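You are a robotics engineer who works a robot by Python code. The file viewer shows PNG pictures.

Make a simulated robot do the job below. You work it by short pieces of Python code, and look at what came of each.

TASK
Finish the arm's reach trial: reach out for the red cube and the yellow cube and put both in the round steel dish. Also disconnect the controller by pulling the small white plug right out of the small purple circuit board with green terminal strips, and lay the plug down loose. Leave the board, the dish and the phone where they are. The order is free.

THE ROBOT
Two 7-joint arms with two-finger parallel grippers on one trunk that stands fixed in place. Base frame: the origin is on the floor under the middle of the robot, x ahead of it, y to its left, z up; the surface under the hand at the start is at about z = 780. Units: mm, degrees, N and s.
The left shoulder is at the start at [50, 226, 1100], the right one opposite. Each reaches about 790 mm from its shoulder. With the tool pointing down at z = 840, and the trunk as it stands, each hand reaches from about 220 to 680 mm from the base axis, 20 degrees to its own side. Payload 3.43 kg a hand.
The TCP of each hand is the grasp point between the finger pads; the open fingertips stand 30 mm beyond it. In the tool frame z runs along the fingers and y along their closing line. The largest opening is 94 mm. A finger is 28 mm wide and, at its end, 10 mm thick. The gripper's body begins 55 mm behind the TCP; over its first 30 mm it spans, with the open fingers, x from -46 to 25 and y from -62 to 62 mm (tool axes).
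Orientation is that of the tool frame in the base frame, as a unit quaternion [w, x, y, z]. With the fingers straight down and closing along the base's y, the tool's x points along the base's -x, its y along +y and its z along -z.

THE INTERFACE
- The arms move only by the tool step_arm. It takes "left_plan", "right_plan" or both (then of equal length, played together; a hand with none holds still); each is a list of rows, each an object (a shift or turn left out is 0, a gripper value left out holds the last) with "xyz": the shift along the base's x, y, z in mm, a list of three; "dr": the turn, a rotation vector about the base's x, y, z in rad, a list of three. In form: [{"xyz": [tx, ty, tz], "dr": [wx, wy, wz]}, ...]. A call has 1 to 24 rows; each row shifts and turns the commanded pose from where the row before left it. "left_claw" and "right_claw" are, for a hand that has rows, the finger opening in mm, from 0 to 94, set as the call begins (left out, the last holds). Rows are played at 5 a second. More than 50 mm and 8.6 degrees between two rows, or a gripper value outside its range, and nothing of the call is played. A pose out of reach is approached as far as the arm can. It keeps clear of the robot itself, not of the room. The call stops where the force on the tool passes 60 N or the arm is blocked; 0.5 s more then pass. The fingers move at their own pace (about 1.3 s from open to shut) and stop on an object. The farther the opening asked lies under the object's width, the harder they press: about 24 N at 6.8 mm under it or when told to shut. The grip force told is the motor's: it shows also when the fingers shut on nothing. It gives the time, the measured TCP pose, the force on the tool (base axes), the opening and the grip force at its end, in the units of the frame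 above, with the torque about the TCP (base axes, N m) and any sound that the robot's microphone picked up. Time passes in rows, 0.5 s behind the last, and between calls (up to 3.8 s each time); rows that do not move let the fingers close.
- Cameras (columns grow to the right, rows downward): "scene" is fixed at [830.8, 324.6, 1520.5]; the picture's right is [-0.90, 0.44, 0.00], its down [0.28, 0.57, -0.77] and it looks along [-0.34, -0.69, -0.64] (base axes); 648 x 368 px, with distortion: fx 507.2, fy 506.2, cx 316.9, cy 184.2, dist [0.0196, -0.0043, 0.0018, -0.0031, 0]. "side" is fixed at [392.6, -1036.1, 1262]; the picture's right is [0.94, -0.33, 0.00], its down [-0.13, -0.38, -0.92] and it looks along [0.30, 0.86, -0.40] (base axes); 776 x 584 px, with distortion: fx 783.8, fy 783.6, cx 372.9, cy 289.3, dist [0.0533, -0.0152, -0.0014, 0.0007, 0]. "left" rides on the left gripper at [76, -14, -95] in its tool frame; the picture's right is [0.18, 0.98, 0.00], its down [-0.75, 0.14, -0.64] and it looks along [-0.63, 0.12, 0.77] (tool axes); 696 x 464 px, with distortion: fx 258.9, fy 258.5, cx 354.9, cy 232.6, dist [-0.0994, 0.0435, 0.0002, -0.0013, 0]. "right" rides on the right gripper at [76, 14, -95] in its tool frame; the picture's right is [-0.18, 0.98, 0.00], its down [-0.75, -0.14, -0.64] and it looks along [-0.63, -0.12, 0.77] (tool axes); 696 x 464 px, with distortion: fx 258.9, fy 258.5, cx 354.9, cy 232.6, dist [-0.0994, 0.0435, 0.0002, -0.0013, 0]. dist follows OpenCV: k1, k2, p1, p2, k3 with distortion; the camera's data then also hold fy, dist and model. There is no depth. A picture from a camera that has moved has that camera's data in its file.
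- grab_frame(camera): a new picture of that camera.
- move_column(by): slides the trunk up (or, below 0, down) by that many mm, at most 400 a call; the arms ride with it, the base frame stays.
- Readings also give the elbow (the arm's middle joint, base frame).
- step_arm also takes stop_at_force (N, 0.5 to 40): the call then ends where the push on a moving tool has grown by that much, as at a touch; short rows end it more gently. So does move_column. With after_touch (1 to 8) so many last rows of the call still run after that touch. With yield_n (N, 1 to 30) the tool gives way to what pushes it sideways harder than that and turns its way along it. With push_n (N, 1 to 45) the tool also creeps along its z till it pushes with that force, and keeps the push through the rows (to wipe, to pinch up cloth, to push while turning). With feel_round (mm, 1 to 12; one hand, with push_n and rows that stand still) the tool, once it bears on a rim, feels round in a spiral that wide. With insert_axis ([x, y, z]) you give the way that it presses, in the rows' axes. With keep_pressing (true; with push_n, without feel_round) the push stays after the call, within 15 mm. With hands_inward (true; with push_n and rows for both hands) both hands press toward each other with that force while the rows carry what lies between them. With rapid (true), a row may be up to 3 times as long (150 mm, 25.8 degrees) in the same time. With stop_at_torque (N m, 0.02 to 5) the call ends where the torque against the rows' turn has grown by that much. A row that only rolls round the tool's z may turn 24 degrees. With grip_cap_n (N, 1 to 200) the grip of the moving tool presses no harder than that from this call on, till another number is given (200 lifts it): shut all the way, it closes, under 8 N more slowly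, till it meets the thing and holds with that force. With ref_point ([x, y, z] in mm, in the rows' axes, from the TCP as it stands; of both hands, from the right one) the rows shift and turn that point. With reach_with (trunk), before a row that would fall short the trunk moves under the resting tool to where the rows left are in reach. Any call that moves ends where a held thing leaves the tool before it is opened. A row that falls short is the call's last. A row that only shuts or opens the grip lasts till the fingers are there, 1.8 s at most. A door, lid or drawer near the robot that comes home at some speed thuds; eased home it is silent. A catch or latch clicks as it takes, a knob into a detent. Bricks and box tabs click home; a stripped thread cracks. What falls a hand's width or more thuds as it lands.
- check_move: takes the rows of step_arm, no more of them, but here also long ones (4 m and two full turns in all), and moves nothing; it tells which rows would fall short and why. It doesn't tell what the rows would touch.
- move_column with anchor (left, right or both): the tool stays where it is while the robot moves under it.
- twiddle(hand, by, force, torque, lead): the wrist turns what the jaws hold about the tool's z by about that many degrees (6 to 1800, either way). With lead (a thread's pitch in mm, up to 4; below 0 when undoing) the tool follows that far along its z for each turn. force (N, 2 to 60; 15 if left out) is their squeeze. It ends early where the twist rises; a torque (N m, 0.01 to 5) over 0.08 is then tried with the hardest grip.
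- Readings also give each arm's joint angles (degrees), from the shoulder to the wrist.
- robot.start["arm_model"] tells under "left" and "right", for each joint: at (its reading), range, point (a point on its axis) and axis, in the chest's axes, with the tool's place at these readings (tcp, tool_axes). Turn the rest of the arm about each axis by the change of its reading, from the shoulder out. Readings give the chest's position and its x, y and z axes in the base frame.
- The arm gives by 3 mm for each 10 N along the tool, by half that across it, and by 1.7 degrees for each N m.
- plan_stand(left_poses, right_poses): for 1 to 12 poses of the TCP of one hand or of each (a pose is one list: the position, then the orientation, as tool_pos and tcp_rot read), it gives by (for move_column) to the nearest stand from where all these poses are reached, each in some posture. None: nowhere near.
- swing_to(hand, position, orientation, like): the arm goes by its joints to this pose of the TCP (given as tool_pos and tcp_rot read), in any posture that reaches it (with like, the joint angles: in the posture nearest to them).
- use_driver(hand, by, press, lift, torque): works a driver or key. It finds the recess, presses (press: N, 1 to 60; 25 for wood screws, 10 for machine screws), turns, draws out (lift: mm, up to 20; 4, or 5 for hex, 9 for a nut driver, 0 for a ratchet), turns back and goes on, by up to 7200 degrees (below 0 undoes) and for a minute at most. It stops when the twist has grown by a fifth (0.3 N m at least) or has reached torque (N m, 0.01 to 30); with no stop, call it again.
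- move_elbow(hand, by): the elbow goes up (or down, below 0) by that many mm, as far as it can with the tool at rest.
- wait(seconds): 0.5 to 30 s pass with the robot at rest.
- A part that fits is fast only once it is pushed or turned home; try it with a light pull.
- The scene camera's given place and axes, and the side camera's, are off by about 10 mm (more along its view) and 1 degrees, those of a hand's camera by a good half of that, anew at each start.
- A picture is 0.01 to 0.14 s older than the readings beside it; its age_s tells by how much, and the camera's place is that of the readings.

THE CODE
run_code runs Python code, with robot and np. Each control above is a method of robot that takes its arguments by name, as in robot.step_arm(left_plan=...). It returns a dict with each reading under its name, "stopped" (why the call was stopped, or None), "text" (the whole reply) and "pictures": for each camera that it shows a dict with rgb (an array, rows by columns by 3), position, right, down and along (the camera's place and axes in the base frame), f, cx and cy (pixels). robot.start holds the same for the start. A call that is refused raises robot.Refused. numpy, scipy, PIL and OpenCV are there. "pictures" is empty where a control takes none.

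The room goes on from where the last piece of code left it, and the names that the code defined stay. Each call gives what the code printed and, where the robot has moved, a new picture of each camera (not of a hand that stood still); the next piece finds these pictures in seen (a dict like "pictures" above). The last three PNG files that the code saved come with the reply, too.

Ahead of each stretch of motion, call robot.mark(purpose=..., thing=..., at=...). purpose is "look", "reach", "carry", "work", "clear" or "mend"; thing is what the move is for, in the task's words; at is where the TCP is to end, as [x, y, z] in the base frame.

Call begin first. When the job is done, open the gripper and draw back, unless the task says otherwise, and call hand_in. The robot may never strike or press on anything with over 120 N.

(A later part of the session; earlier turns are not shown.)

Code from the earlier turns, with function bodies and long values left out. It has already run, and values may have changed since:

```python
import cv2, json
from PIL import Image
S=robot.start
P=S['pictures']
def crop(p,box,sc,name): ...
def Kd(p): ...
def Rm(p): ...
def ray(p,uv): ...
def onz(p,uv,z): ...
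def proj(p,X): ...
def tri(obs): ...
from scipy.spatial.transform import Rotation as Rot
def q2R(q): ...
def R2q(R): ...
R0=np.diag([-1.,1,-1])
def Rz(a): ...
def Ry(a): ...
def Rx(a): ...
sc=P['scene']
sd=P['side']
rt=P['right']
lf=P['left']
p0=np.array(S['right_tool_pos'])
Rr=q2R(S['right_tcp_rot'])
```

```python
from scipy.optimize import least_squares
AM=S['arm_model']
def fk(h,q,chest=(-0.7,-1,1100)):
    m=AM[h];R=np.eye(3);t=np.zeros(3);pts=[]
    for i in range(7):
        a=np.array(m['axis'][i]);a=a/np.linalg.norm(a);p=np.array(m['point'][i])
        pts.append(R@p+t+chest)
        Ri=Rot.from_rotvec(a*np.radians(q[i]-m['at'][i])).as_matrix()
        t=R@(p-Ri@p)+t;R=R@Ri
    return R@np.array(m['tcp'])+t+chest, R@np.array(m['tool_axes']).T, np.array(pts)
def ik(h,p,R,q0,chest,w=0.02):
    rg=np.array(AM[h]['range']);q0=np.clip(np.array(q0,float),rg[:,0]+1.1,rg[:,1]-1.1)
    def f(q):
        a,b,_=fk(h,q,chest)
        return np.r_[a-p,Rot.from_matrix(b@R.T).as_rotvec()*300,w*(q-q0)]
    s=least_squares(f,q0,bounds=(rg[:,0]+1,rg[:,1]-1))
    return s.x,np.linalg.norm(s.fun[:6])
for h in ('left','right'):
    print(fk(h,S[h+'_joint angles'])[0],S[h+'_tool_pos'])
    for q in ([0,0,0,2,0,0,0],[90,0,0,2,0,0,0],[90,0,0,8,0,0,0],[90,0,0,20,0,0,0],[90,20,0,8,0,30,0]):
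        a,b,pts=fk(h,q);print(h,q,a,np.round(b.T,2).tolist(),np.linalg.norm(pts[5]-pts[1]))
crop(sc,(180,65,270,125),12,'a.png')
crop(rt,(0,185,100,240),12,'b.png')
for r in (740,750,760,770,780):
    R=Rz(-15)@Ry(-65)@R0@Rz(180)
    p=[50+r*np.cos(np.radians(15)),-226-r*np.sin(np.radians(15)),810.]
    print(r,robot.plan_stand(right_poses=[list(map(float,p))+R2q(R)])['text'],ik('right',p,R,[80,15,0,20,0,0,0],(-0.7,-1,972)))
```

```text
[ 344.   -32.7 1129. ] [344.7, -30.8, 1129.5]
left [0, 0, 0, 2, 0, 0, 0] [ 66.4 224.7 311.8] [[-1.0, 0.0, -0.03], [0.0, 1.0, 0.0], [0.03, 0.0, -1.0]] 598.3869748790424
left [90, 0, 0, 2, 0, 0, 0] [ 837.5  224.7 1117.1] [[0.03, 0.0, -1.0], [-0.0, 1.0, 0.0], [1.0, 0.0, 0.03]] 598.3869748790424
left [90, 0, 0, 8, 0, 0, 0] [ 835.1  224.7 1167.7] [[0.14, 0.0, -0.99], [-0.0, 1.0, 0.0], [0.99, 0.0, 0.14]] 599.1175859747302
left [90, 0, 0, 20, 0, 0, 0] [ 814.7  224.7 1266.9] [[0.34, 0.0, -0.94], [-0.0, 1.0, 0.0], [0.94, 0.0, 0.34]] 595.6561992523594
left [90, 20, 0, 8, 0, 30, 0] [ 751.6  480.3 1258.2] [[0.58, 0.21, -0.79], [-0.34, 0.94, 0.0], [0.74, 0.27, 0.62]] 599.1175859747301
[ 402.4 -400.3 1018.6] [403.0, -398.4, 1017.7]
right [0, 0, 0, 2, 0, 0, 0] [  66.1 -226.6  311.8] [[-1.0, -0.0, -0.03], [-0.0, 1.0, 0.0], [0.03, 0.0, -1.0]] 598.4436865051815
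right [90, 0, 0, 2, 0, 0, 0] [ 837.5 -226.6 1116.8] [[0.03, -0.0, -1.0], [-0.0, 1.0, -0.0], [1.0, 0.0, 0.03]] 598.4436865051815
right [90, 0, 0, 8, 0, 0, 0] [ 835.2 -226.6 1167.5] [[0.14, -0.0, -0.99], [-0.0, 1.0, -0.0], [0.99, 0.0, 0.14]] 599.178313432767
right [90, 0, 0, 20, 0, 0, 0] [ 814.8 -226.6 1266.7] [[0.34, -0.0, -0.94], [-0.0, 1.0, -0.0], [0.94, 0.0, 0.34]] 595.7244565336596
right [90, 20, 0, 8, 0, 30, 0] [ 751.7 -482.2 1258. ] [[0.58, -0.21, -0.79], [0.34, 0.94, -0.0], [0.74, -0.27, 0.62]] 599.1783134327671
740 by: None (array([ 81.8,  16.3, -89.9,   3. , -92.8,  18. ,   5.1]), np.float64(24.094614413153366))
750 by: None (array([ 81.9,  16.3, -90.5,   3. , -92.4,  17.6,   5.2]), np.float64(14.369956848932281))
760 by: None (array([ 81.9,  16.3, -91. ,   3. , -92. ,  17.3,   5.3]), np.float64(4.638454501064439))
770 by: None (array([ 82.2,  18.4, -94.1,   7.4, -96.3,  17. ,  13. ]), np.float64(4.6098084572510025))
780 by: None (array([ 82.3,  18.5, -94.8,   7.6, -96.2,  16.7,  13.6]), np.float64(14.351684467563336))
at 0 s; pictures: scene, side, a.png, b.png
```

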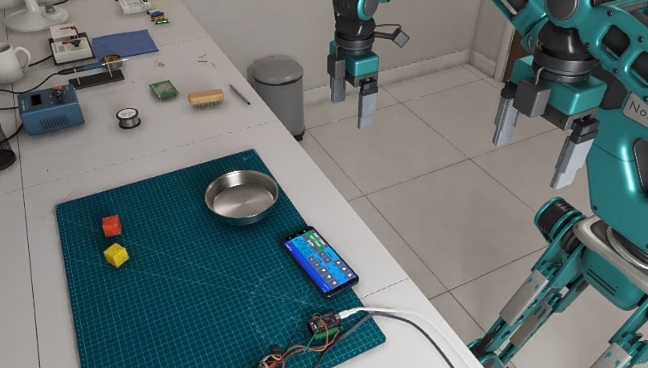

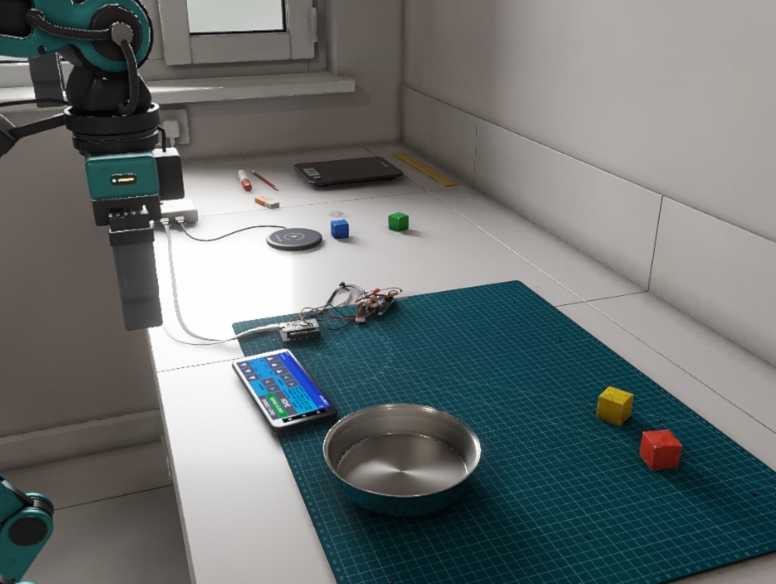

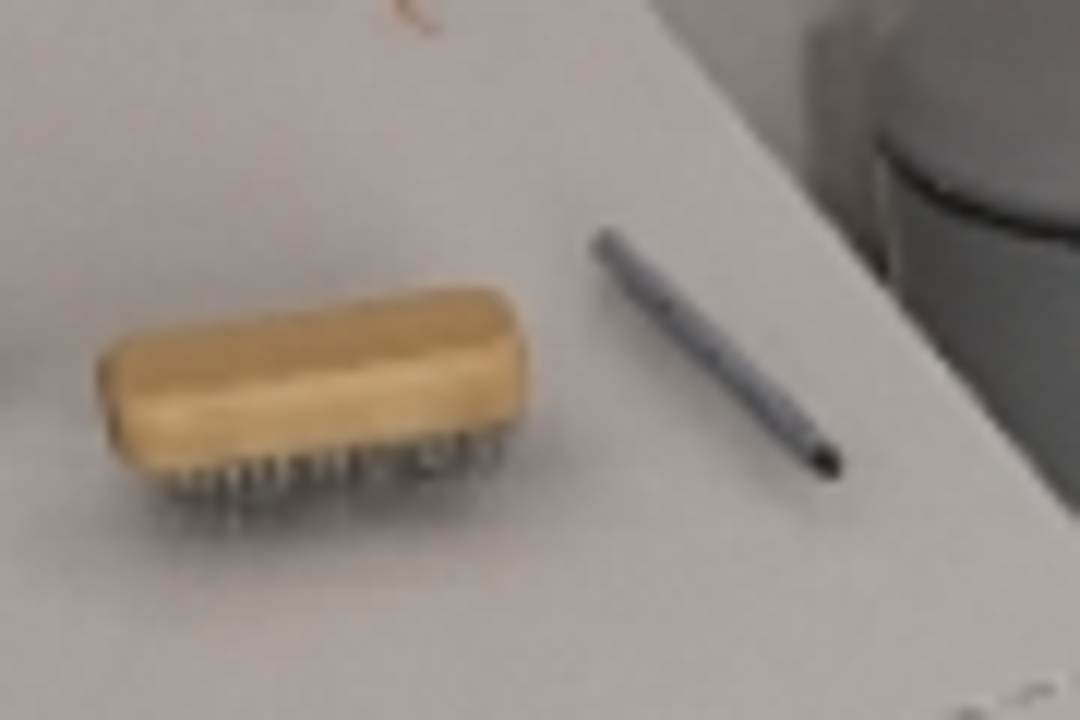

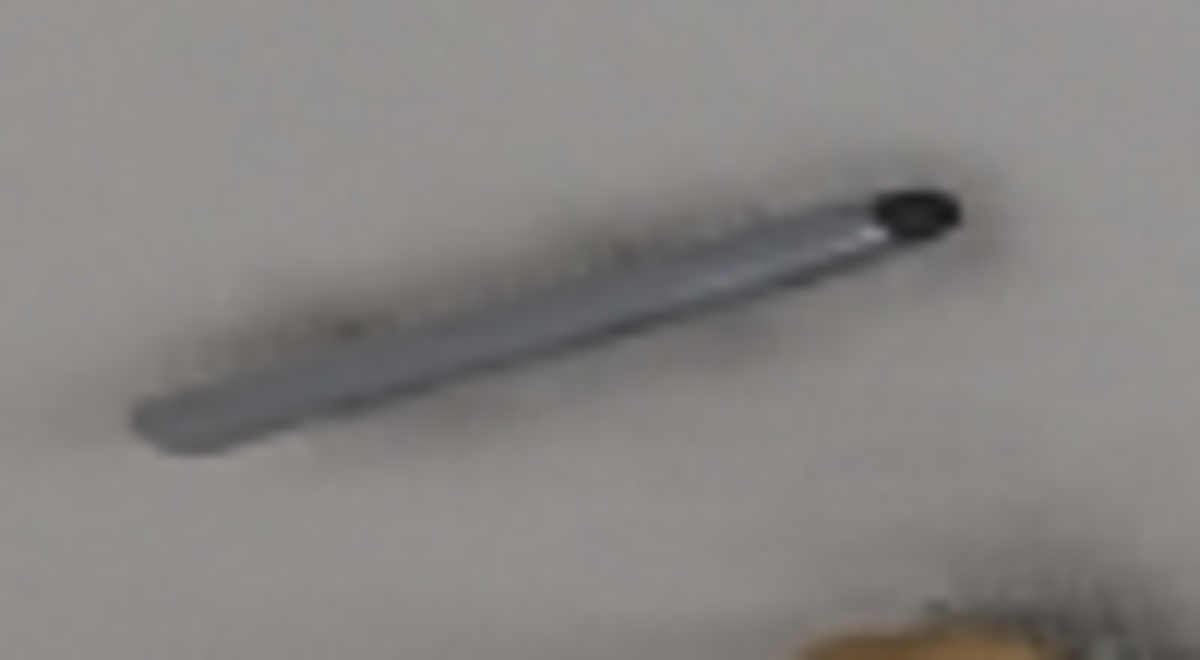

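```python
fl=lambda v:[float(x) for x in v]
def chk1(h,p,R,st=S,**kw):
    p0=np.array(st[h+'_tool_pos']);Rr=q2R(st[h+'_tcp_rot'])
    return robot.check_move(**{h+'_plan':[{'xyz':fl(np.array(p)-p0),'dr':fl(Rot.from_matrix(R@Rr.T).as_rotvec())}]},**kw)['text']
for flip in (0,180):
  for r in (700,720,730,740,750,760,770,780,800,820,840):
    R=Rz(-15)@Ry(-65)@R0@Rz(flip)
    p=[50+r*np.cos(np.radians(15)),-226-r*np.sin(np.radians(15)),810.]
    print(flip,r,robot.plan_stand(right_poses=[fl(p)+R2q(R)])['text'],chk1('right',p,R)[38:].replace('with reach_with the robot looks for a place from which the rows are in reach','RW'))
try: print(chk1('right',[865,-428,810],Rz(-14)@Ry(-65)@R0,reach_with='trunk'))
except Exception as e: print('ref',e)
```

```text
0 700 by: -100.0 w 1: joint 1, 2 at its end (1 is at the shoulder); short by 93.0 mm and 16.0 degrees; another posture of the arm reaches the last pose; RW)
0 720 by: -100.0 w 1: joint 1, 2 at its end (1 is at the shoulder); short by 108.0 mm and 18.0 degrees; another posture of the arm reaches the last pose; RW)
0 730 by: -100.0 w 1: joint 1, 2 at its end (1 is at the shoulder); short by 115.0 mm and 19.0 degrees; another posture of the arm reaches the last pose; RW)
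0 740 by: None w 1: joint 1, 2 at its end (1 is at the shoulder); short by 123.0 mm and 20.0 degrees; the last pose is in reach with the trunk moved by -50.0 mm; RW)
0 750 by: None w 1: joint 1, 2 at its end (1 is at the shoulder); short by 132.0 mm and 21.0 degrees; the last pose is in reach with the trunk moved by -50.0 mm; RW)
0 760 by: None w 1: joint 1, 2 at its end (1 is at the shoulder); short by 140.0 mm and 21.0 degrees; the last pose is in reach with the trunk moved by -100.0 mm; RW)
0 770 by: None w 1: joint 1, 2 at its end (1 is at the shoulder); short by 149.0 mm and 22.0 degrees; no clear posture reaches the last pose from here; RW)
0 780 by: None w 1: joint 1, 2 at its end (1 is at the shoulder); short by 157.0 mm and 23.0 degrees; no clear posture reaches the last pose from here; RW)
0 800 by: None w 1: joint 1, 2 at its end (1 is at the shoulder); short by 176.0 mm and 25.0 degrees; no clear posture reaches the last pose from here; RW)
0 820 by: None w 1: joint 1, 2 at its end (1 is at the shoulder); short by 194.0 mm and 26.0 degrees; no clear posture reaches the last pose from here; RW)
0 840 by: None w 1: joint 1, 2 at its end (1 is at the shoulder); short by 214.0 mm and 28.0 degrees; no clear posture reaches the last pose from here; RW)
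180 700 by: -100.0 w 1: joint 1, 2 at its end (1 is at the shoulder); short by 143.0 mm and 62.0 degrees; another posture of the arm reaches the last pose; RW)
180 720 by: -100.0 w 1: joint 1, 2 at its end (1 is at the shoulder); short by 161.0 mm and 67.0 degrees; another posture of the arm reaches the last pose; RW)
180 730 by: -100.0 w 1: joint 1, 2 at its end (1 is at the shoulder); short by 171.0 mm and 69.0 degrees; another posture of the arm reaches the last pose; RW)
180 740 by: None w 1: joint 1, 2 at its end (1 is at the shoulder); short by 180.0 mm and 72.0 degrees; the last pose is in reach with the trunk moved by -50.0 mm; RW)
180 750 by: None w 1: joint 1, 2 at its end (1 is at the shoulder); short by 190.0 mm and 74.0 degrees; the last pose is in reach with the trunk moved by -50.0 mm; RW)
180 760 by: None w 1: joint 1, 2 at its end (1 is at the shoulder); short by 200.0 mm and 76.0 degrees; the last pose is in reach with the trunk moved by -100.0 mm; RW)
180 770 by: None w 1: joint 1, 2 at its end (1 is at the shoulder); short by 209.0 mm and 78.0 degrees; no clear posture reaches the last pose from here; RW)
180 780 by: None w 1: joint 1, 2 at its end (1 is at the shoulder); short by 219.0 mm and 80.0 degrees; no clear posture reaches the last pose from here; RW)
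180 800 by: None w 1: joint 1, 2 at its end (1 is at the shoulder); short by 239.0 mm and 85.0 degrees; no clear posture reaches the last pose from here; RW)
180 820 by: None w 1: joint 1, 2 at its end (1 is at the shoulder); short by 258.0 mm and 88.0 degrees; no clear posture reaches the last pose from here; RW)
180 840 by: None w 1: joint 1, 2 at its end (1 is at the shoulder); short by 278.0 mm and 92.0 degrees; no clear posture reaches the last pose from here; RW)
right hand would fall short: row 1 (row 1: joint 1, 2 at its end (1 is at the shoulder); short by 216.0 mm and 28.0 degrees; no clear posture reaches the last pose from here; with reach_with the robot looks for a place from which the rows are in reach)
at 0 s; pictures: scene, side
```

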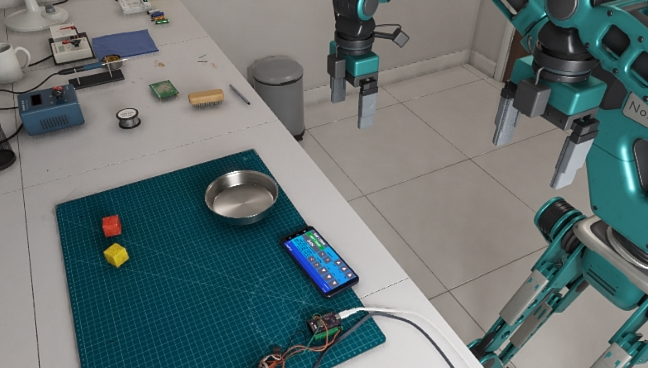

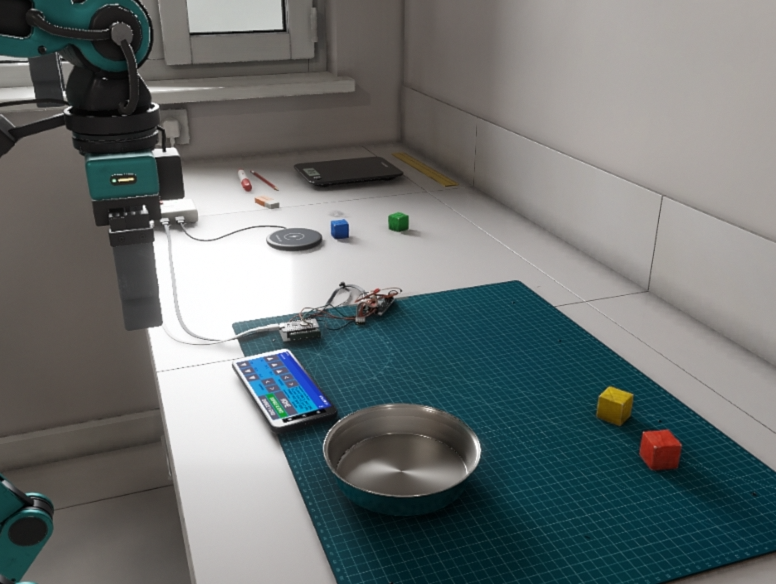

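```python
from PIL import ImageDraw
def avg(cam,n=6):
    ps=[robot.grab_frame(camera=cam)['pictures'][cam] for i in range(n)]
    p=dict(ps[-1]);p['rgb']=np.mean([x['rgb'].astype(float) for x in ps],0).round().astype(np.uint8);return p
A0={c:avg(c) for c in ('scene','side','left','right')}
def tiles(items,name,half=16,s=10,cols=4):
    W=2*half*s;rows=(len(items)+cols-1)//cols
    out=Image.new('RGB',(W*cols,W*rows))
    for i,(p,uv) in enumerate(items):
        M=np.array([[1/s,0,uv[0]-half],[0,1/s,uv[1]-half]])
        a=cv2.warpAffine(p['rgb'],M,(W,W),flags=cv2.INTER_CUBIC|cv2.WARP_INVERSE_MAP)
        im=Image.fromarray(a);d=ImageDraw.Draw(im)
        d.ellipse([W/2-2,W/2-2,W/2+2,W/2+2],fill=(255,0,0));d.text((3,3),f'{i} {uv[0]:.1f},{uv[1]:.1f}',fill=(255,255,0));d.rectangle([0,0,W-1,W-1],outline=(0,0,0))
        out.paste(im,((i%cols)*W,(i//cols)*W))
    out.save(name)
sc,sd,lf,rt=[A0[c] for c in ('scene','side','left','right')]
tiles([(sc,(386,340)),(sc,(253.5,148)),(sc,(55,204)),(sc,(408,277.5)),(sd,(231,322)),(sd,(519.5,279.5)),(sd,(156.5,371.5)),(rt,(618,151.5)),(rt,(570,73)),(lf,(327,179)),(lf,(279,111)),(rt,(116,164)),(sc,(278,119.5)),(sc,(244,202)),(sd,(401,470.5)),(rt,(215,215))],'a.png')
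tiles([(sc,(338,98)),(sc,(365,123)),(sc,(503,140)),(sc,(560,183)),(sd,(143,322)),(sd,(47,100)),(rt,(255,196)),(rt,(450,162)),(lf,(250,150)),(lf,(452,186))],'b.png',half=24,s=8)
def fingerpts(pos,R,w):
    return np.array([np.array(pos)+R@np.array([x,s*(w/2+t),30]) for s in (-1,1) for t in (0,10) for x in (-14,14)])
for h in ('left','right'):
    F=fingerpts(S[h+'_tool_pos'],q2R(S[h+'_tcp_rot']),94)
    for c in ('scene','side',h): print(h,c,proj(A0[c],F).round(1).tolist())
```

```text
left scene [[494.8, 157.7], [510.2, 152.5], [489.9, 153.8], [505.3, 148.8], [545.5, 197.6], [561.8, 191.4], [551.5, 202.3], [567.9, 196.0]]
left side [[61.8, 100.6], [34.4, 101.9], [61.7, 102.2], [34.1, 103.5], [62.5, 87.3], [37.5, 88.4], [62.6, 86.0], [37.8, 87.1]]
left left [[274.6, 203.5], [274.3, 158.8], [257.3, 201.0], [254.8, 155.8], [428.6, 226.5], [446.2, 187.9], [443.4, 228.8], [462.5, 190.9]]
right scene [[334.2, 111.8], [346.5, 108.6], [331.9, 109.5], [344.1, 106.3], [357.4, 135.6], [370.3, 131.9], [360.1, 138.3], [373.1, 134.6]]
right side [[158.5, 319.1], [121.7, 324.3], [159.7, 324.4], [122.4, 329.6], [148.7, 276.2], [116.1, 280.2], [147.8, 272.2], [115.5, 276.1]]
right right [[287.5, 225.9], [270.3, 187.2], [272.5, 228.2], [253.8, 190.2], [441.9, 202.6], [443.0, 157.9], [459.1, 200.0], [462.4, 154.9]]
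at 0 s; pictures: a.png, b.png
```

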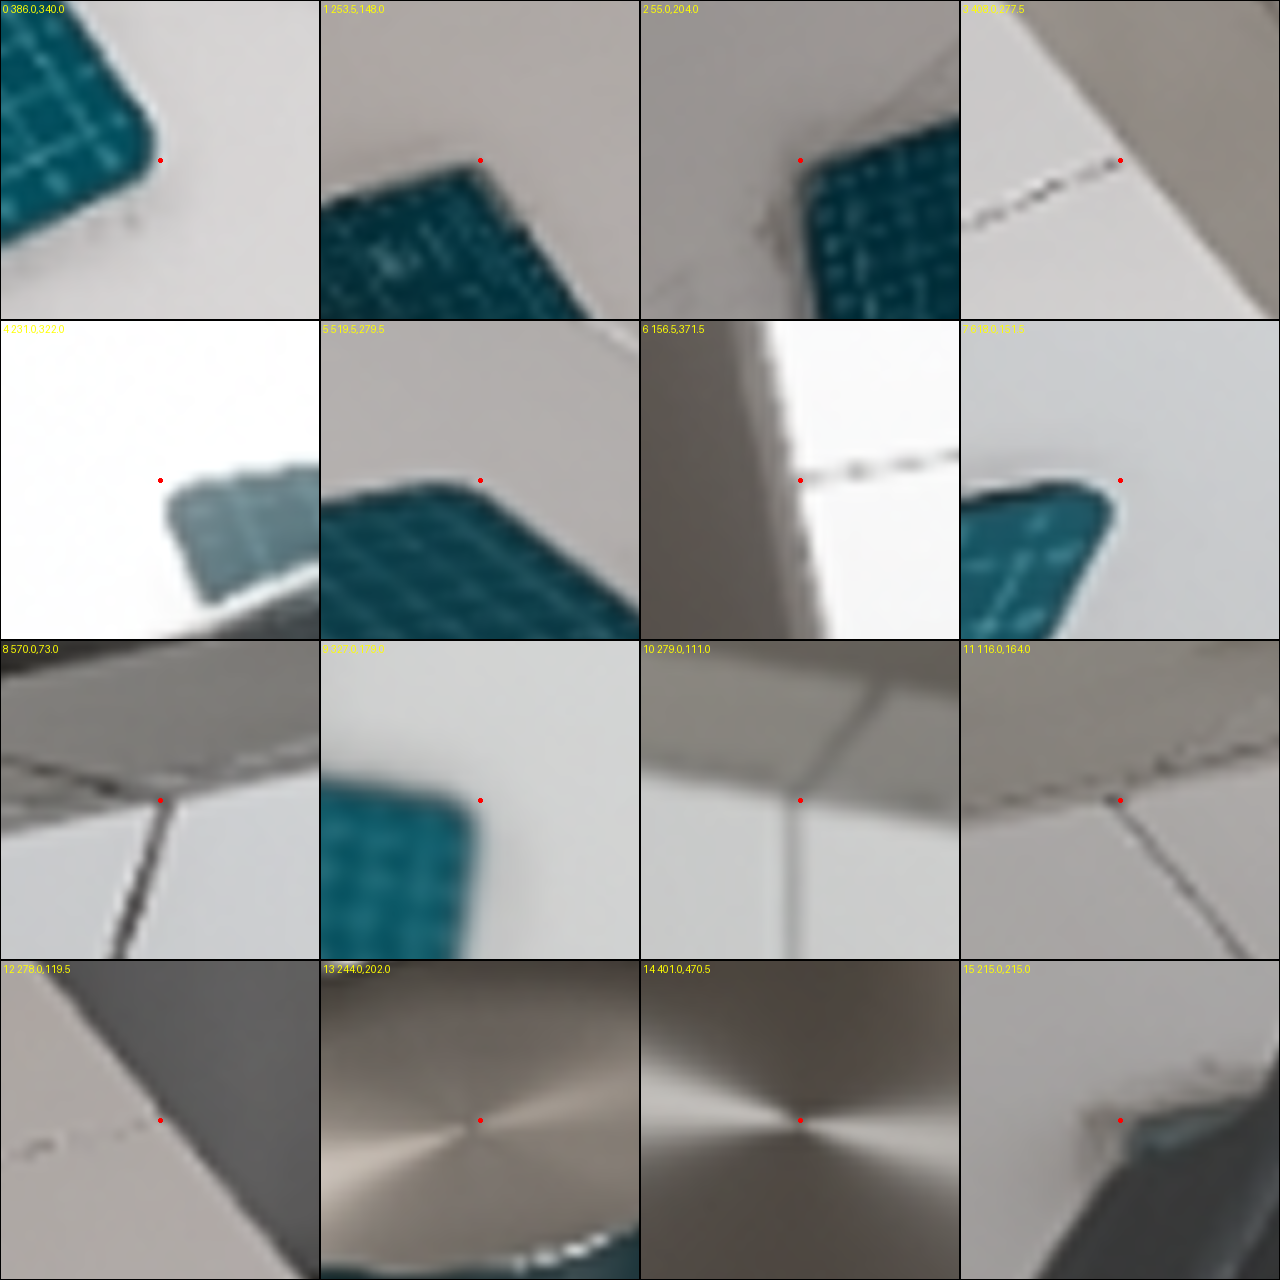

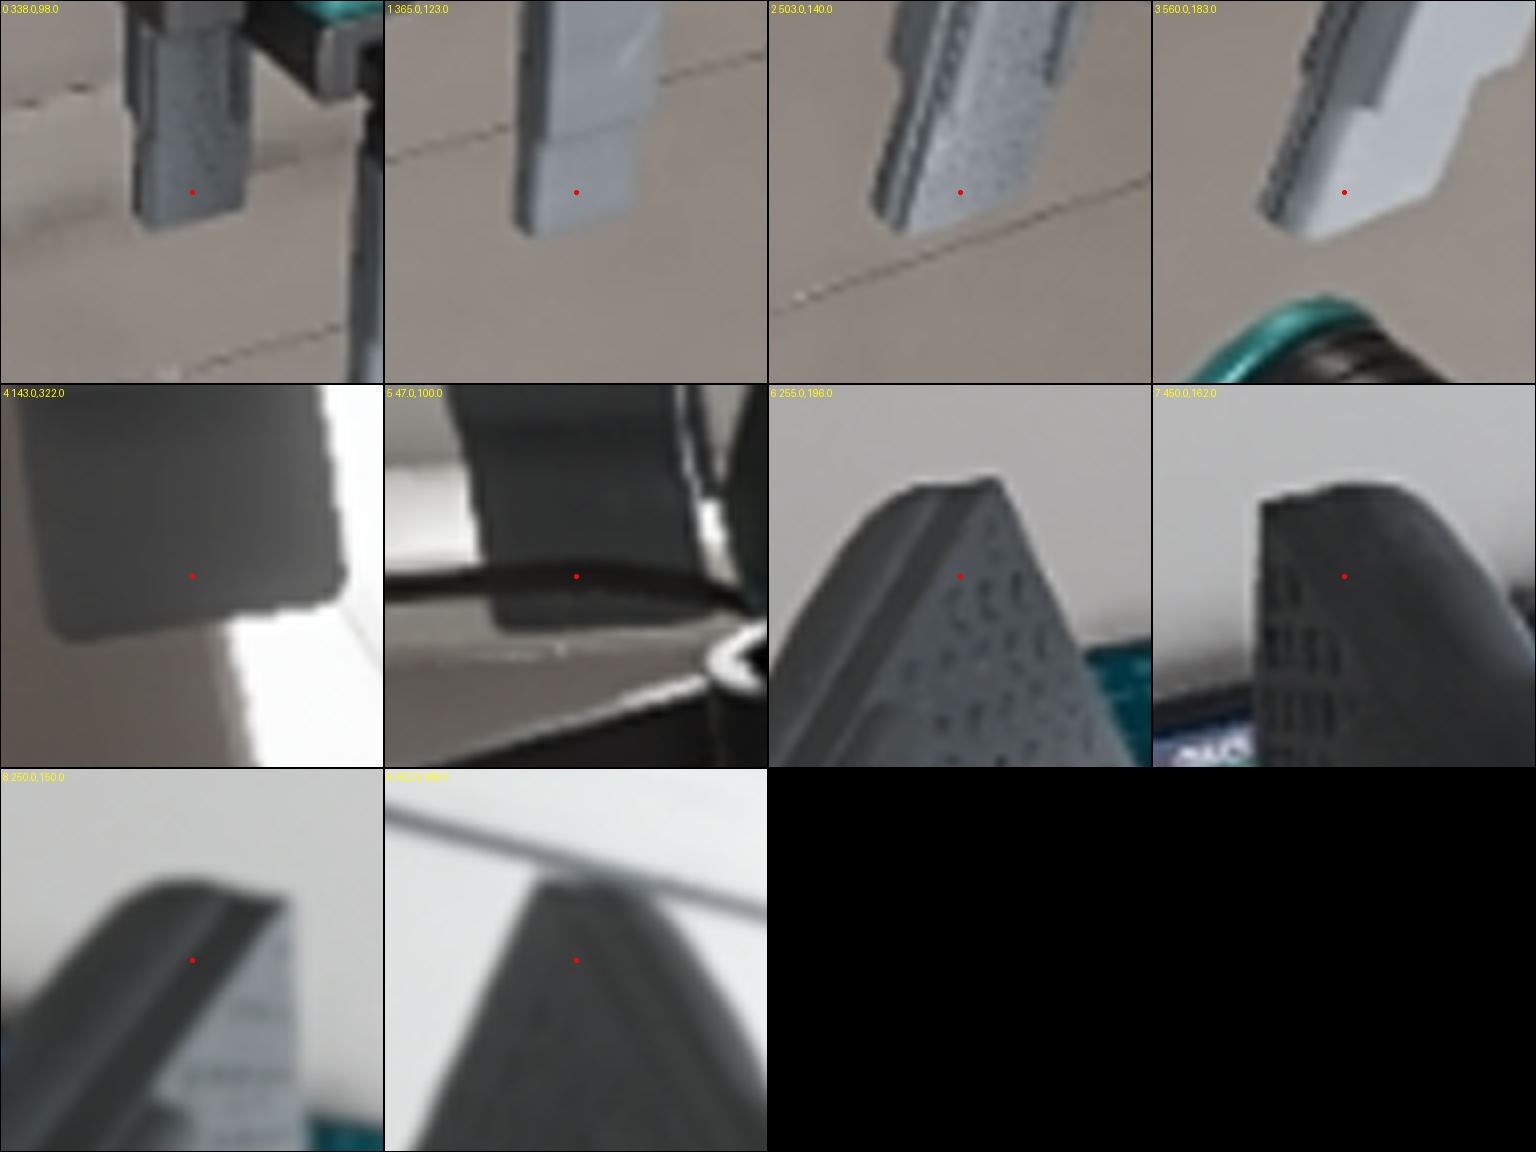

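```python
CAMS=['scene','side','left','right']
def corr(p,c):  # c: 3 translation, 3 rotation, in the camera's own axes
    R=Rm(p);R2=Rot.from_rotvec(c[3:]).as_matrix()@R
    q=dict(p);q['position']=np.array(p['position'])+R.T@c[:3];q['right'],q['down'],q['along']=R2;return q
def tp(st,h,v): return np.array(st[h+'_tool_pos'])+q2R(st[h+'_tcp_rot'])@np.array(v,float)
OBS=[] # (cam, picture, name or fixed point, uv, sigma)
def ob(c,p,X,uv,s=0.6): OBS.append((c,{k:v for k,v in p.items() if k!='rgb'},X,np.array(uv,float),s))
for c,n,uv in [('scene','mNL',(386.7,340.1)),('scene','mNR',(253.3,148)),('scene','mFR',(54.7,204.8)),('scene','s1',(409,277.1)),('side','mNL',(230.5,322.7)),('side','mFL',(518.3,279.3)),('side','s1',(156.3,371.5)),('right','mNL',(619.5,150.7)),('right','s1',(570.8,73)),('left','mNL',(327,178.5)),('left','s1',(278.3,110.5)),('right','s2',(115.2,164)),('scene','s2',(278.3,119.5)),('scene','dish',(243,202.8)),('side','dish',(401,471)),
  ('scene','tip',(180+825/12-.5,65+463/12-.5)),('right','tip',(918/12-.5,185+214/12-.5)),('scene','end',(180+603/12-.5,65+242/12-.5)),('right','end',(160/12-.5,185+428/12-.5)),
  ('scene','plug',(240+600/6-.5,270+274/6-.5)),('side','plug',(220+355/6-.5,260+396/6-.5)),('right','plug',(500+385/6-.5,130+414/6-.5)),('left','plug',(250+243/6-.5,130+440/6-.5))]:
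    ob(c,A0[c],n,uv)
for c,h,v,uv in [('scene','right',(0,-47,30),(339.1,101.45)),('scene','right',(0,57,30),(366.1,127.1)),('scene','left',(0,-47,30),(503.6,143)),('scene','left',(0,57,30),(563.4,186.4)),('side','right',(0,-57,30),(144.2,328)),('side','left',(0,-57,30),(50.6,106.5))]:
    ob(c,A0[c],tp(S,h,v),uv,1.0)
for h,v,uv in [('right',(14,-47,30),(259.9,183.6)),('right',(14,47,30),(439.4,152.8)),('left',(14,-47,30),(262.3,142.1)),('left',(14,47,30),(447.1,175.5))]:
    ob(h,A0[h],tp(S,h,v),uv,2.0)
a=lambda x,y:(80+x/10-.5,200+y/10-.5); b=lambda x,y:(580+x/8-.5,370+y/8-.5)
# cube corners: (sx,sy,top)
for k,uv in [((1,-1,1),a(222,176)),((-1,-1,1),a(380,146)),((1,1,1),a(222,272)),((1,1,0),a(258,374)),((-1,1,0),a(414,340))]: ob('scene',sc,('red',)+k,uv,0.8)
for k,uv in [((-1,1,1),b(505,490)),((1,1,1),b(706,476)),((1,-1,1),b(817,598)),((-1,-1,1),b(600,618)),((-1,1,0),b(473,672)),((-1,-1,0),b(570,803)),((1,-1,0),b(780,785))]: ob('side',sd,('red',)+k,uv,0.8)
for k,uv in [((1,1,1),a(233,523)),((1,-1,1),a(355,424)),((-1,-1,1),a(455,483)),((-1,1,0),a(373,682)),((-1,-1,0),a(493,578))]: ob('scene',sc,('yel',)+k,uv,0.8)
for k,uv in [((-1,-1,1),b(153,207)),((-1,1,1),b(238,127)),((1,1,1),b(432,192)),((1,-1,1),b(342,274)),((-1,-1,0),b(130,374)),((1,-1,0),b(322,452))]: ob('side',sd,('yel',)+k,uv,0.8)
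FREE={'dish':[600,-470,785],'tip':[456,-855,785],'end':[468,-980,785],'plug':[574,-123,803]}
def unpack(x):
    C={c:x[6*i:6*i+6]*np.array([1,1,1,.001,.001,.001]) for i,c in enumerate(CAMS)}
    mx,my,yaw,mz,W,L,s1x,s1y,s2x,s2y,rx,ry,ra,yx,yy,ya,cs=x[24:41]
    Rw=Rz(yaw);o=np.array([mx,my,mz])
    D={'mNL':o,'mNR':o+Rw@[0,-L,0],'mFR':o+Rw@[W,-L,0],'mFL':o+Rw@[W,0,0],'s1':np.array([s1x,s1y,mz-2.5]),'s2':np.array([s2x,s2y,mz-2.5]),'red':np.array([rx,ry,ra]),'yel':np.array([yx,yy,ya]),'cs':cs,'mz':mz,'WL':np.array([W,L,yaw])}
    for i,n in enumerate(FREE): D[n]=x[41+3*i:44+3*i]
    return C,D
MZ=(782.5,2.)
def res(x):
    C,D=unpack(x);r=[]
    for c,p,X,uv,s in OBS:
        if isinstance(X,str): X=D[X]
        elif isinstance(X,tuple):
            u=D[X[0]];X=np.array([u[0],u[1],D['mz']])+Rz(u[2])@np.array([X[1]/2,X[2]/2,X[3]])*D['cs']
        r+=list((proj(corr(p,C[c]),X)[0]-uv)/s)
    for c in CAMS:
        k=1 if c in('scene','side') else .6
        r+=list(C[c]/(k*np.array([7,7,14,.012,.012,.012])))
    r+=[(D['mz']-MZ[0])/MZ[1],(D['WL'][0]-450)/5,(D['WL'][1]-600)/5]
    return np.array(r)
def BA():
    global C,D
    x0=np.r_[np.zeros(24),521,-55,0,782,450,600,412,-155,412,-765,878,-516,-20,884,-430,-55,25,np.concatenate([FREE[n] for n in FREE])]
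    s=least_squares(res,x0,loss='soft_l1');C,D=unpack(s.x)
    for c in CAMS: print(c,C[c][:3],np.degrees(C[c][3:]).round(2).tolist())
    for k,v in D.items(): print(k,v)
    rr=s.fun[:2*len(OBS)].reshape(-1,2)
    print('rms',rr.std(),[(o[0],o[2],e.round(1).tolist()) for o,e in zip(OBS,rr) if np.abs(e).max()>1.8])
BA()
for n in ('red','yel','tip'): print(n,np.hypot(D[n][0]-49.3,D[n][1]+226.6))
print(np.linalg.norm(D['tip']-D['end']))
```

```text
scene [-4.   8.9  8.7] [0.37, -0.31, -0.59]
side [ 4.  -1.2 -6.2] [0.18, 0.36, -0.53]
left [2.8 3.9 9.1] [0.64, -0.08, 0.34]
right [3.8 1.5 4.7] [-0.12, -0.09, 0.17]
mNL [522.8 -50.1 781.9]
mNR [ 523.8 -649.1  781.9]
mFR [ 973.4 -648.3  781.9]
mFL [972.4 -49.4 781.9]
s1 [ 414.2 -146.2  779.4]
s2 [ 416.3 -745.4  779.4]
red [ 876.4 -511.6  -11.5]
yel [ 882.5 -427.6  -59.2]
cs 27.557693275131513
mz 781.9391055725308
WL [449.6 599.    0.1]
dish [ 620.3 -457.7  795.2]
tip [ 460.2 -853.8  782.2]
end [ 472.5 -971.6  785. ]
plug [ 576.9 -115.9  801. ]
rms 0.46205584989727233 [('side', 'mNL', [0.2, 1.8])]
red 874.8477226221071
yel 857.0942447451355
tip 749.8285420056861
118.43031217067866
at 0 s; pictures: none, as the robot has not moved
```

```python
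cs_,cd_,cl_,cr_=[corr(A0[c],C[c]) for c in CAMS]
def overlay(p,lines,box,s,name):
    M=np.array([[1/s,0,box[0]],[0,1/s,box[1]]])
    a=cv2.warpAffine(p['rgb'],M,(int((box[2]-box[0])*s),int((box[3]-box[1])*s)),flags=cv2.INTER_CUBIC|cv2.WARP_INVERSE_MAP)
    im=Image.fromarray(a);d=ImageDraw.Draw(im)
    for L in lines:
        uv=(proj(p,L)-box[:2])*s
        if len(uv)==1: d.ellipse([uv[0,0]-3,uv[0,1]-3,uv[0,0]+3,uv[0,1]+3],outline=(255,0,255))
        else: d.line([tuple(x) for x in uv],fill=(255,0,255),width=1)
    im.save(name)
def boxl(lo,hi,R=np.eye(3),t=np.zeros(3)):
    out=[]
    import itertools
    V=list(itertools.product(*zip(lo,hi)))
    for i in range(8):
        for k in (1,2,4):
            if not i&k: out.append(np.array([R@V[i]+t,R@V[i|k]+t]))
    return out
def circ(c,r,n=60): 
    t=np.linspace(0,2*np.pi,n);return np.c_[c[0]+r*np.cos(t),c[1]+r*np.sin(t),np.full(n,c[2])]
ext={'sc':(cs_,(614/3,835/3,510/3,657/3)),'sd':(cd_,(644/2,964/2,807/2,996/2)),'rt':(cr_,(590/2,781/2,448/2,None))}
def f(x):
    r=[]
    for p,e in ext.values():
        uv=proj(p,circ(x[:3],x[3],200));m=[uv[:,0].min(),uv[:,0].max(),uv[:,1].min(),uv[:,1].max()]
        r+=[a-(b-.5) for a,b in zip(m,e) if b]
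    return r
s=least_squares(f,[620,-458,815,68]);print(s.x,s.fun);DISH=s.x
Rr=q2R(S['right_tcp_rot']);pr=np.array(S['right_tool_pos'])
L=boxl((-46,-18,-110),(-25,18,-74),Rr,pr)+boxl((-25,-45,-105),(25,45,-73),Rr,pr)+[circ(DISH[:3],DISH[3])]
overlay(cd_,L,(0,0,260,340),4,'a.png')
overlay(cd_,L,(300,380,500,530),5,'b.png')
Rl=q2R(S['left_tcp_rot']);pl=np.array(S['left_tool_pos'])
overlay(cs_,boxl((-46,-18,-110),(-25,18,-74),Rl,pl)+boxl((-25,-45,-105),(25,45,-73),Rl,pl),(470,20,640,200),6,'c.png')
```

```text
[ 620.9 -456.9  823.9   76. ] [-0.2  0.6  0.5 -0.2  0.5 -0.   0.1 -0.3 -0.5  0.1 -0.4]
at 0 s; pictures: a.png, b.png, c.png
```

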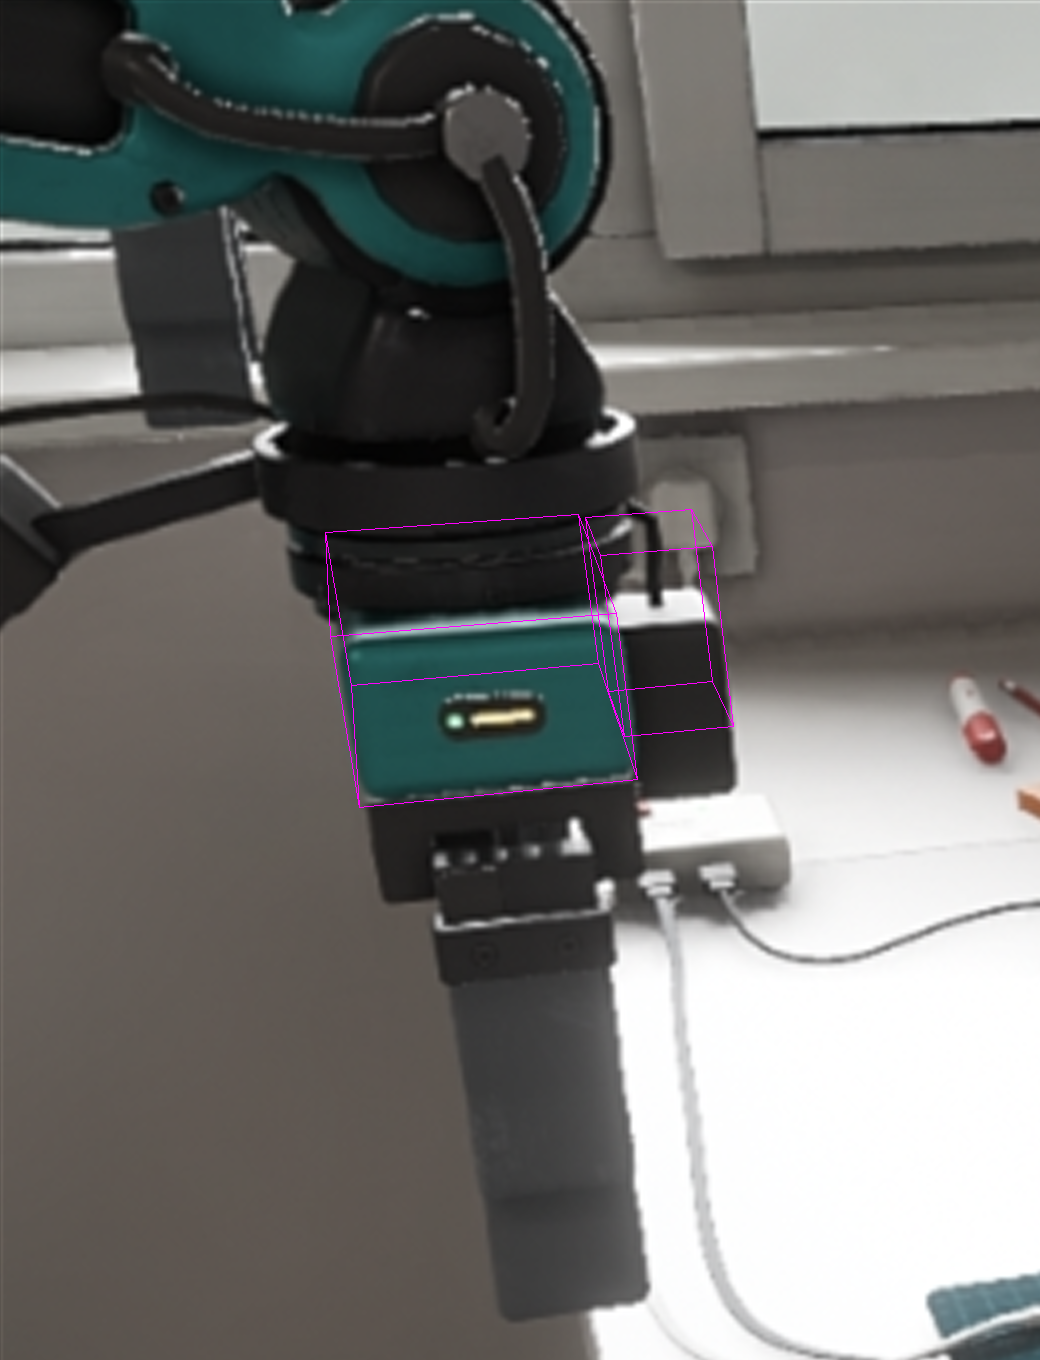

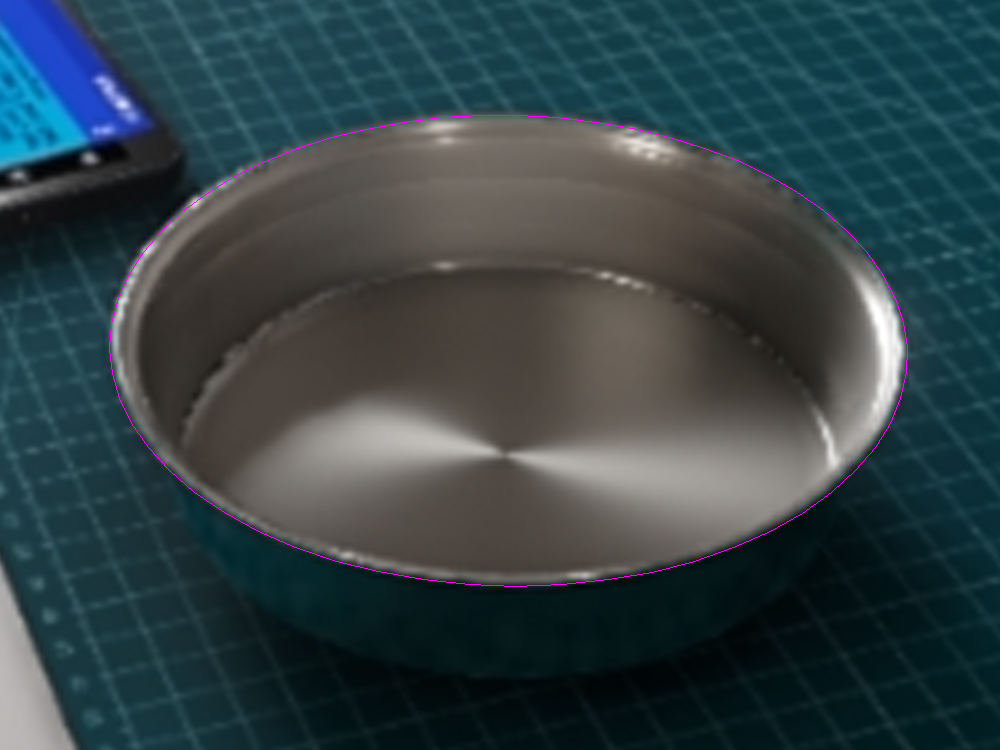

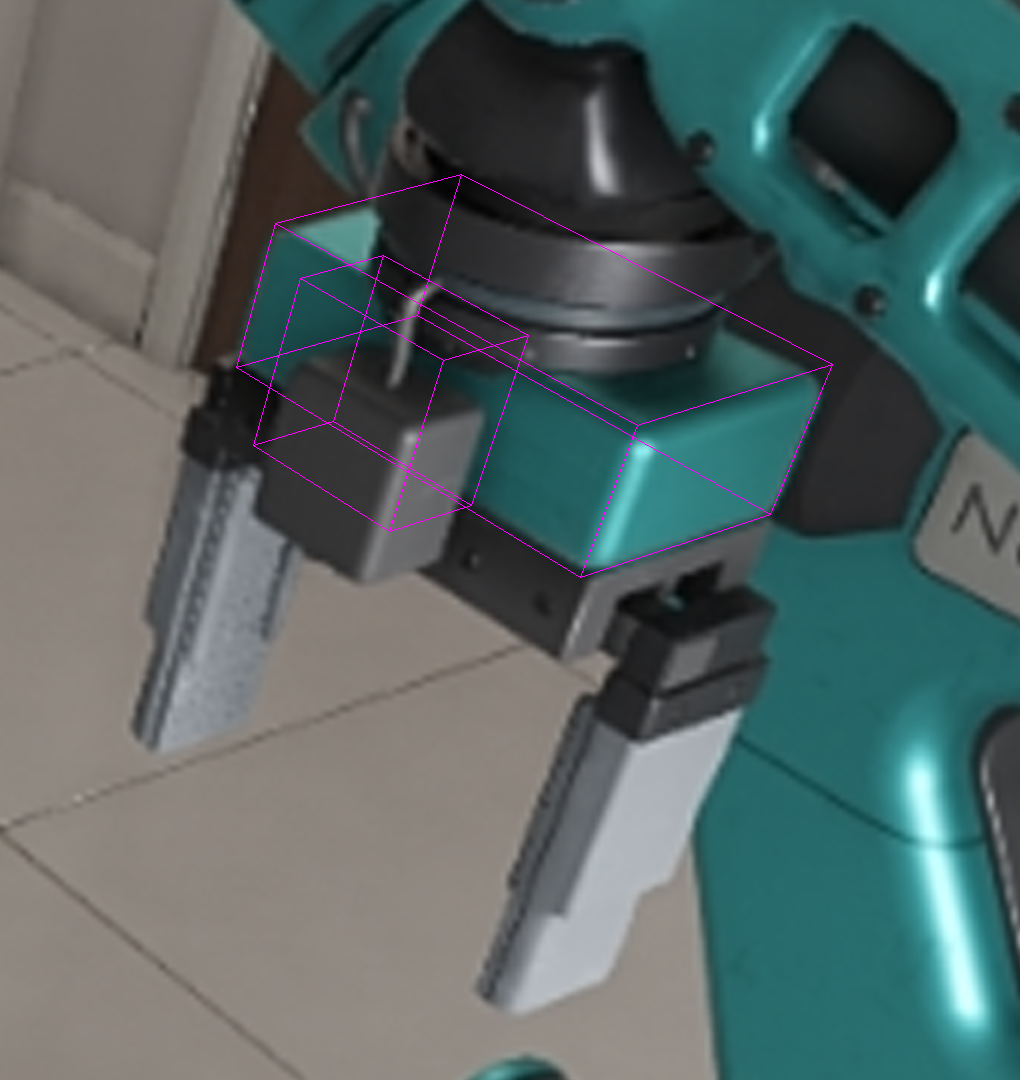

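```python
def ori(az,th,roll=0):
    a,t=np.radians([az,th]);z=np.array([np.cos(t)*np.cos(a),np.cos(t)*np.sin(a),-np.sin(t)]);x=np.array([np.sin(t)*np.cos(a),np.sin(t)*np.sin(a),np.cos(t)])
    return np.c_[x,np.cross(z,x),z]@Rz(-roll)
CH=np.array([-0.7,-1,972.]);SH=CH+[50,-225.6,0]
pd=(D['end']-D['tip']);pd[2]=0;pd/=np.linalg.norm(pd);print('pen az',np.degrees(np.arctan2(pd[1],pd[0])))
for az in (-84,-80,-76,-72):
    R=ori(az,21.5);corner=np.r_[(D['tip']+pd*17)[:2],780.3]
    p=corner-R@[-14,0,30];w=p-R[:,2]*190
    print(az,p,np.linalg.norm(w-SH))
R=ori(-77,26);pre=np.r_[(D['tip']-pd*8)[:2],822]-R@[-14,0,30];print(pre,np.linalg.norm(pre-R[:,2]*190-SH))
q0=np.array(S['right_joint angles'])
for g in ([80,65,-110,25,-130,25,-60],[80,65,-90,25,-150,25,-60],[80,65,-135,25,-110,25,-60],[60,55,0,25,120,25,-60],[60,55,-30,25,150,25,-60],[80,65,-90,25,30,-25,120],[60,55,-30,25,-30,-25,120]):
    q,e=ik('right',pre,R,g,CH)
    T=np.array([fk('right',q0+(q-q0)*t)[0] for t in np.linspace(0,1,21)])
    d=T[-1]-T[0];d/=np.linalg.norm(d);dev=np.linalg.norm(np.cross(T-T[0],d),axis=1).max()
    print(q,round(e,2),'dev',round(dev),'minz',T[:,2].min().round(),'len',np.linalg.norm(np.diff(T,axis=0),axis=1).sum().round())
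    print('   ',T[::4].round().tolist())
print(chk1('right',pre+[0,0,128],R))
```

```text
pen az -84.00726106116421
-84 [ 459.5 -848.1  804.3] 601.4434634089358
-80 [ 458.  -848.3  804.3] 594.010471296359
-76 [ 456.4 -848.7  804.3] 587.6525226484725
-72 [ 454.9 -849.1  804.3] 582.4362489779849
[ 454.6 -825.6  847.7] 568.732416757335
[  83.1   71.3  -89.1   44.4 -148.5   51.8   75.6] 0.03 dev 171 minz 927.0 len 730.0
    [[402.0, -400.0, 1019.0], [463.0, -649.0, 1101.0], [457.0, -758.0, 1154.0], [490.0, -751.0, 1076.0], [498.0, -753.0, 944.0], [455.0, -826.0, 976.0]]
[  71.6   70.6  -68.7   44.4 -155.4   53.6   71.3] 0.03 dev 202 minz 945.0 len 724.0
    [[402.0, -400.0, 1019.0], [476.0, -638.0, 1113.0], [472.0, -742.0, 1185.0], [497.0, -743.0, 1115.0], [503.0, -760.0, 974.0], [455.0, -826.0, 976.0]]
[  95.9   70.6 -111.8   44.4 -140.9   49.3   80.3] 0.03 dev 133 minz 899.0 len 750.0
    [[402.0, -400.0, 1019.0], [448.0, -660.0, 1084.0], [440.0, -773.0, 1113.0], [483.0, -754.0, 1027.0], [496.0, -742.0, 909.0], [455.0, -826.0, 976.0]]
[ 61.3  35.1  48.4  44.4 129.4  44.6  22.8] 0.01 dev 395 minz 976.0 len 1147.0
    [[402.0, -400.0, 1019.0], [498.0, -446.0, 1185.0], [459.0, -592.0, 1354.0], [348.0, -783.0, 1357.0], [324.0, -895.0, 1177.0], [455.0, -826.0, 976.0]]
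[ 52.5  44.1  25.5  44.4 149.9  52.2  34.6] 0.01 dev 336 minz 976.0 len 991.0
    [[402.0, -400.0, 1019.0], [502.0, -444.0, 1151.0], [499.0, -581.0, 1296.0], [423.0, -760.0, 1312.0], [387.0, -872.0, 1168.0], [455.0, -826.0, 976.0]]
[ 91.2  25.7 102.   52.3 -89.7 -16.4 171. ] 17.06 dev 501 minz 963.0 len 1543.0
    [[402.0, -400.0, 1019.0], [464.0, -543.0, 1278.0], [262.0, -746.0, 1428.0], [79.0, -902.0, 1269.0], [164.0, -924.0, 1027.0], [445.0, -820.0, 976.0]]
[ 91.2  25.7 102.1  52.3 -89.8 -16.3 171. ] 17.06 dev 501 minz 963.0 len 1544.0
    [[402.0, -400.0, 1019.0], [464.0, -543.0, 1278.0], [261.0, -746.0, 1428.0], [79.0, -902.0, 1269.0], [163.0, -924.0, 1026.0], [445.0, -820.0, 976.0]]
every row is in reach
at 0 s; pictures: scene, side
```

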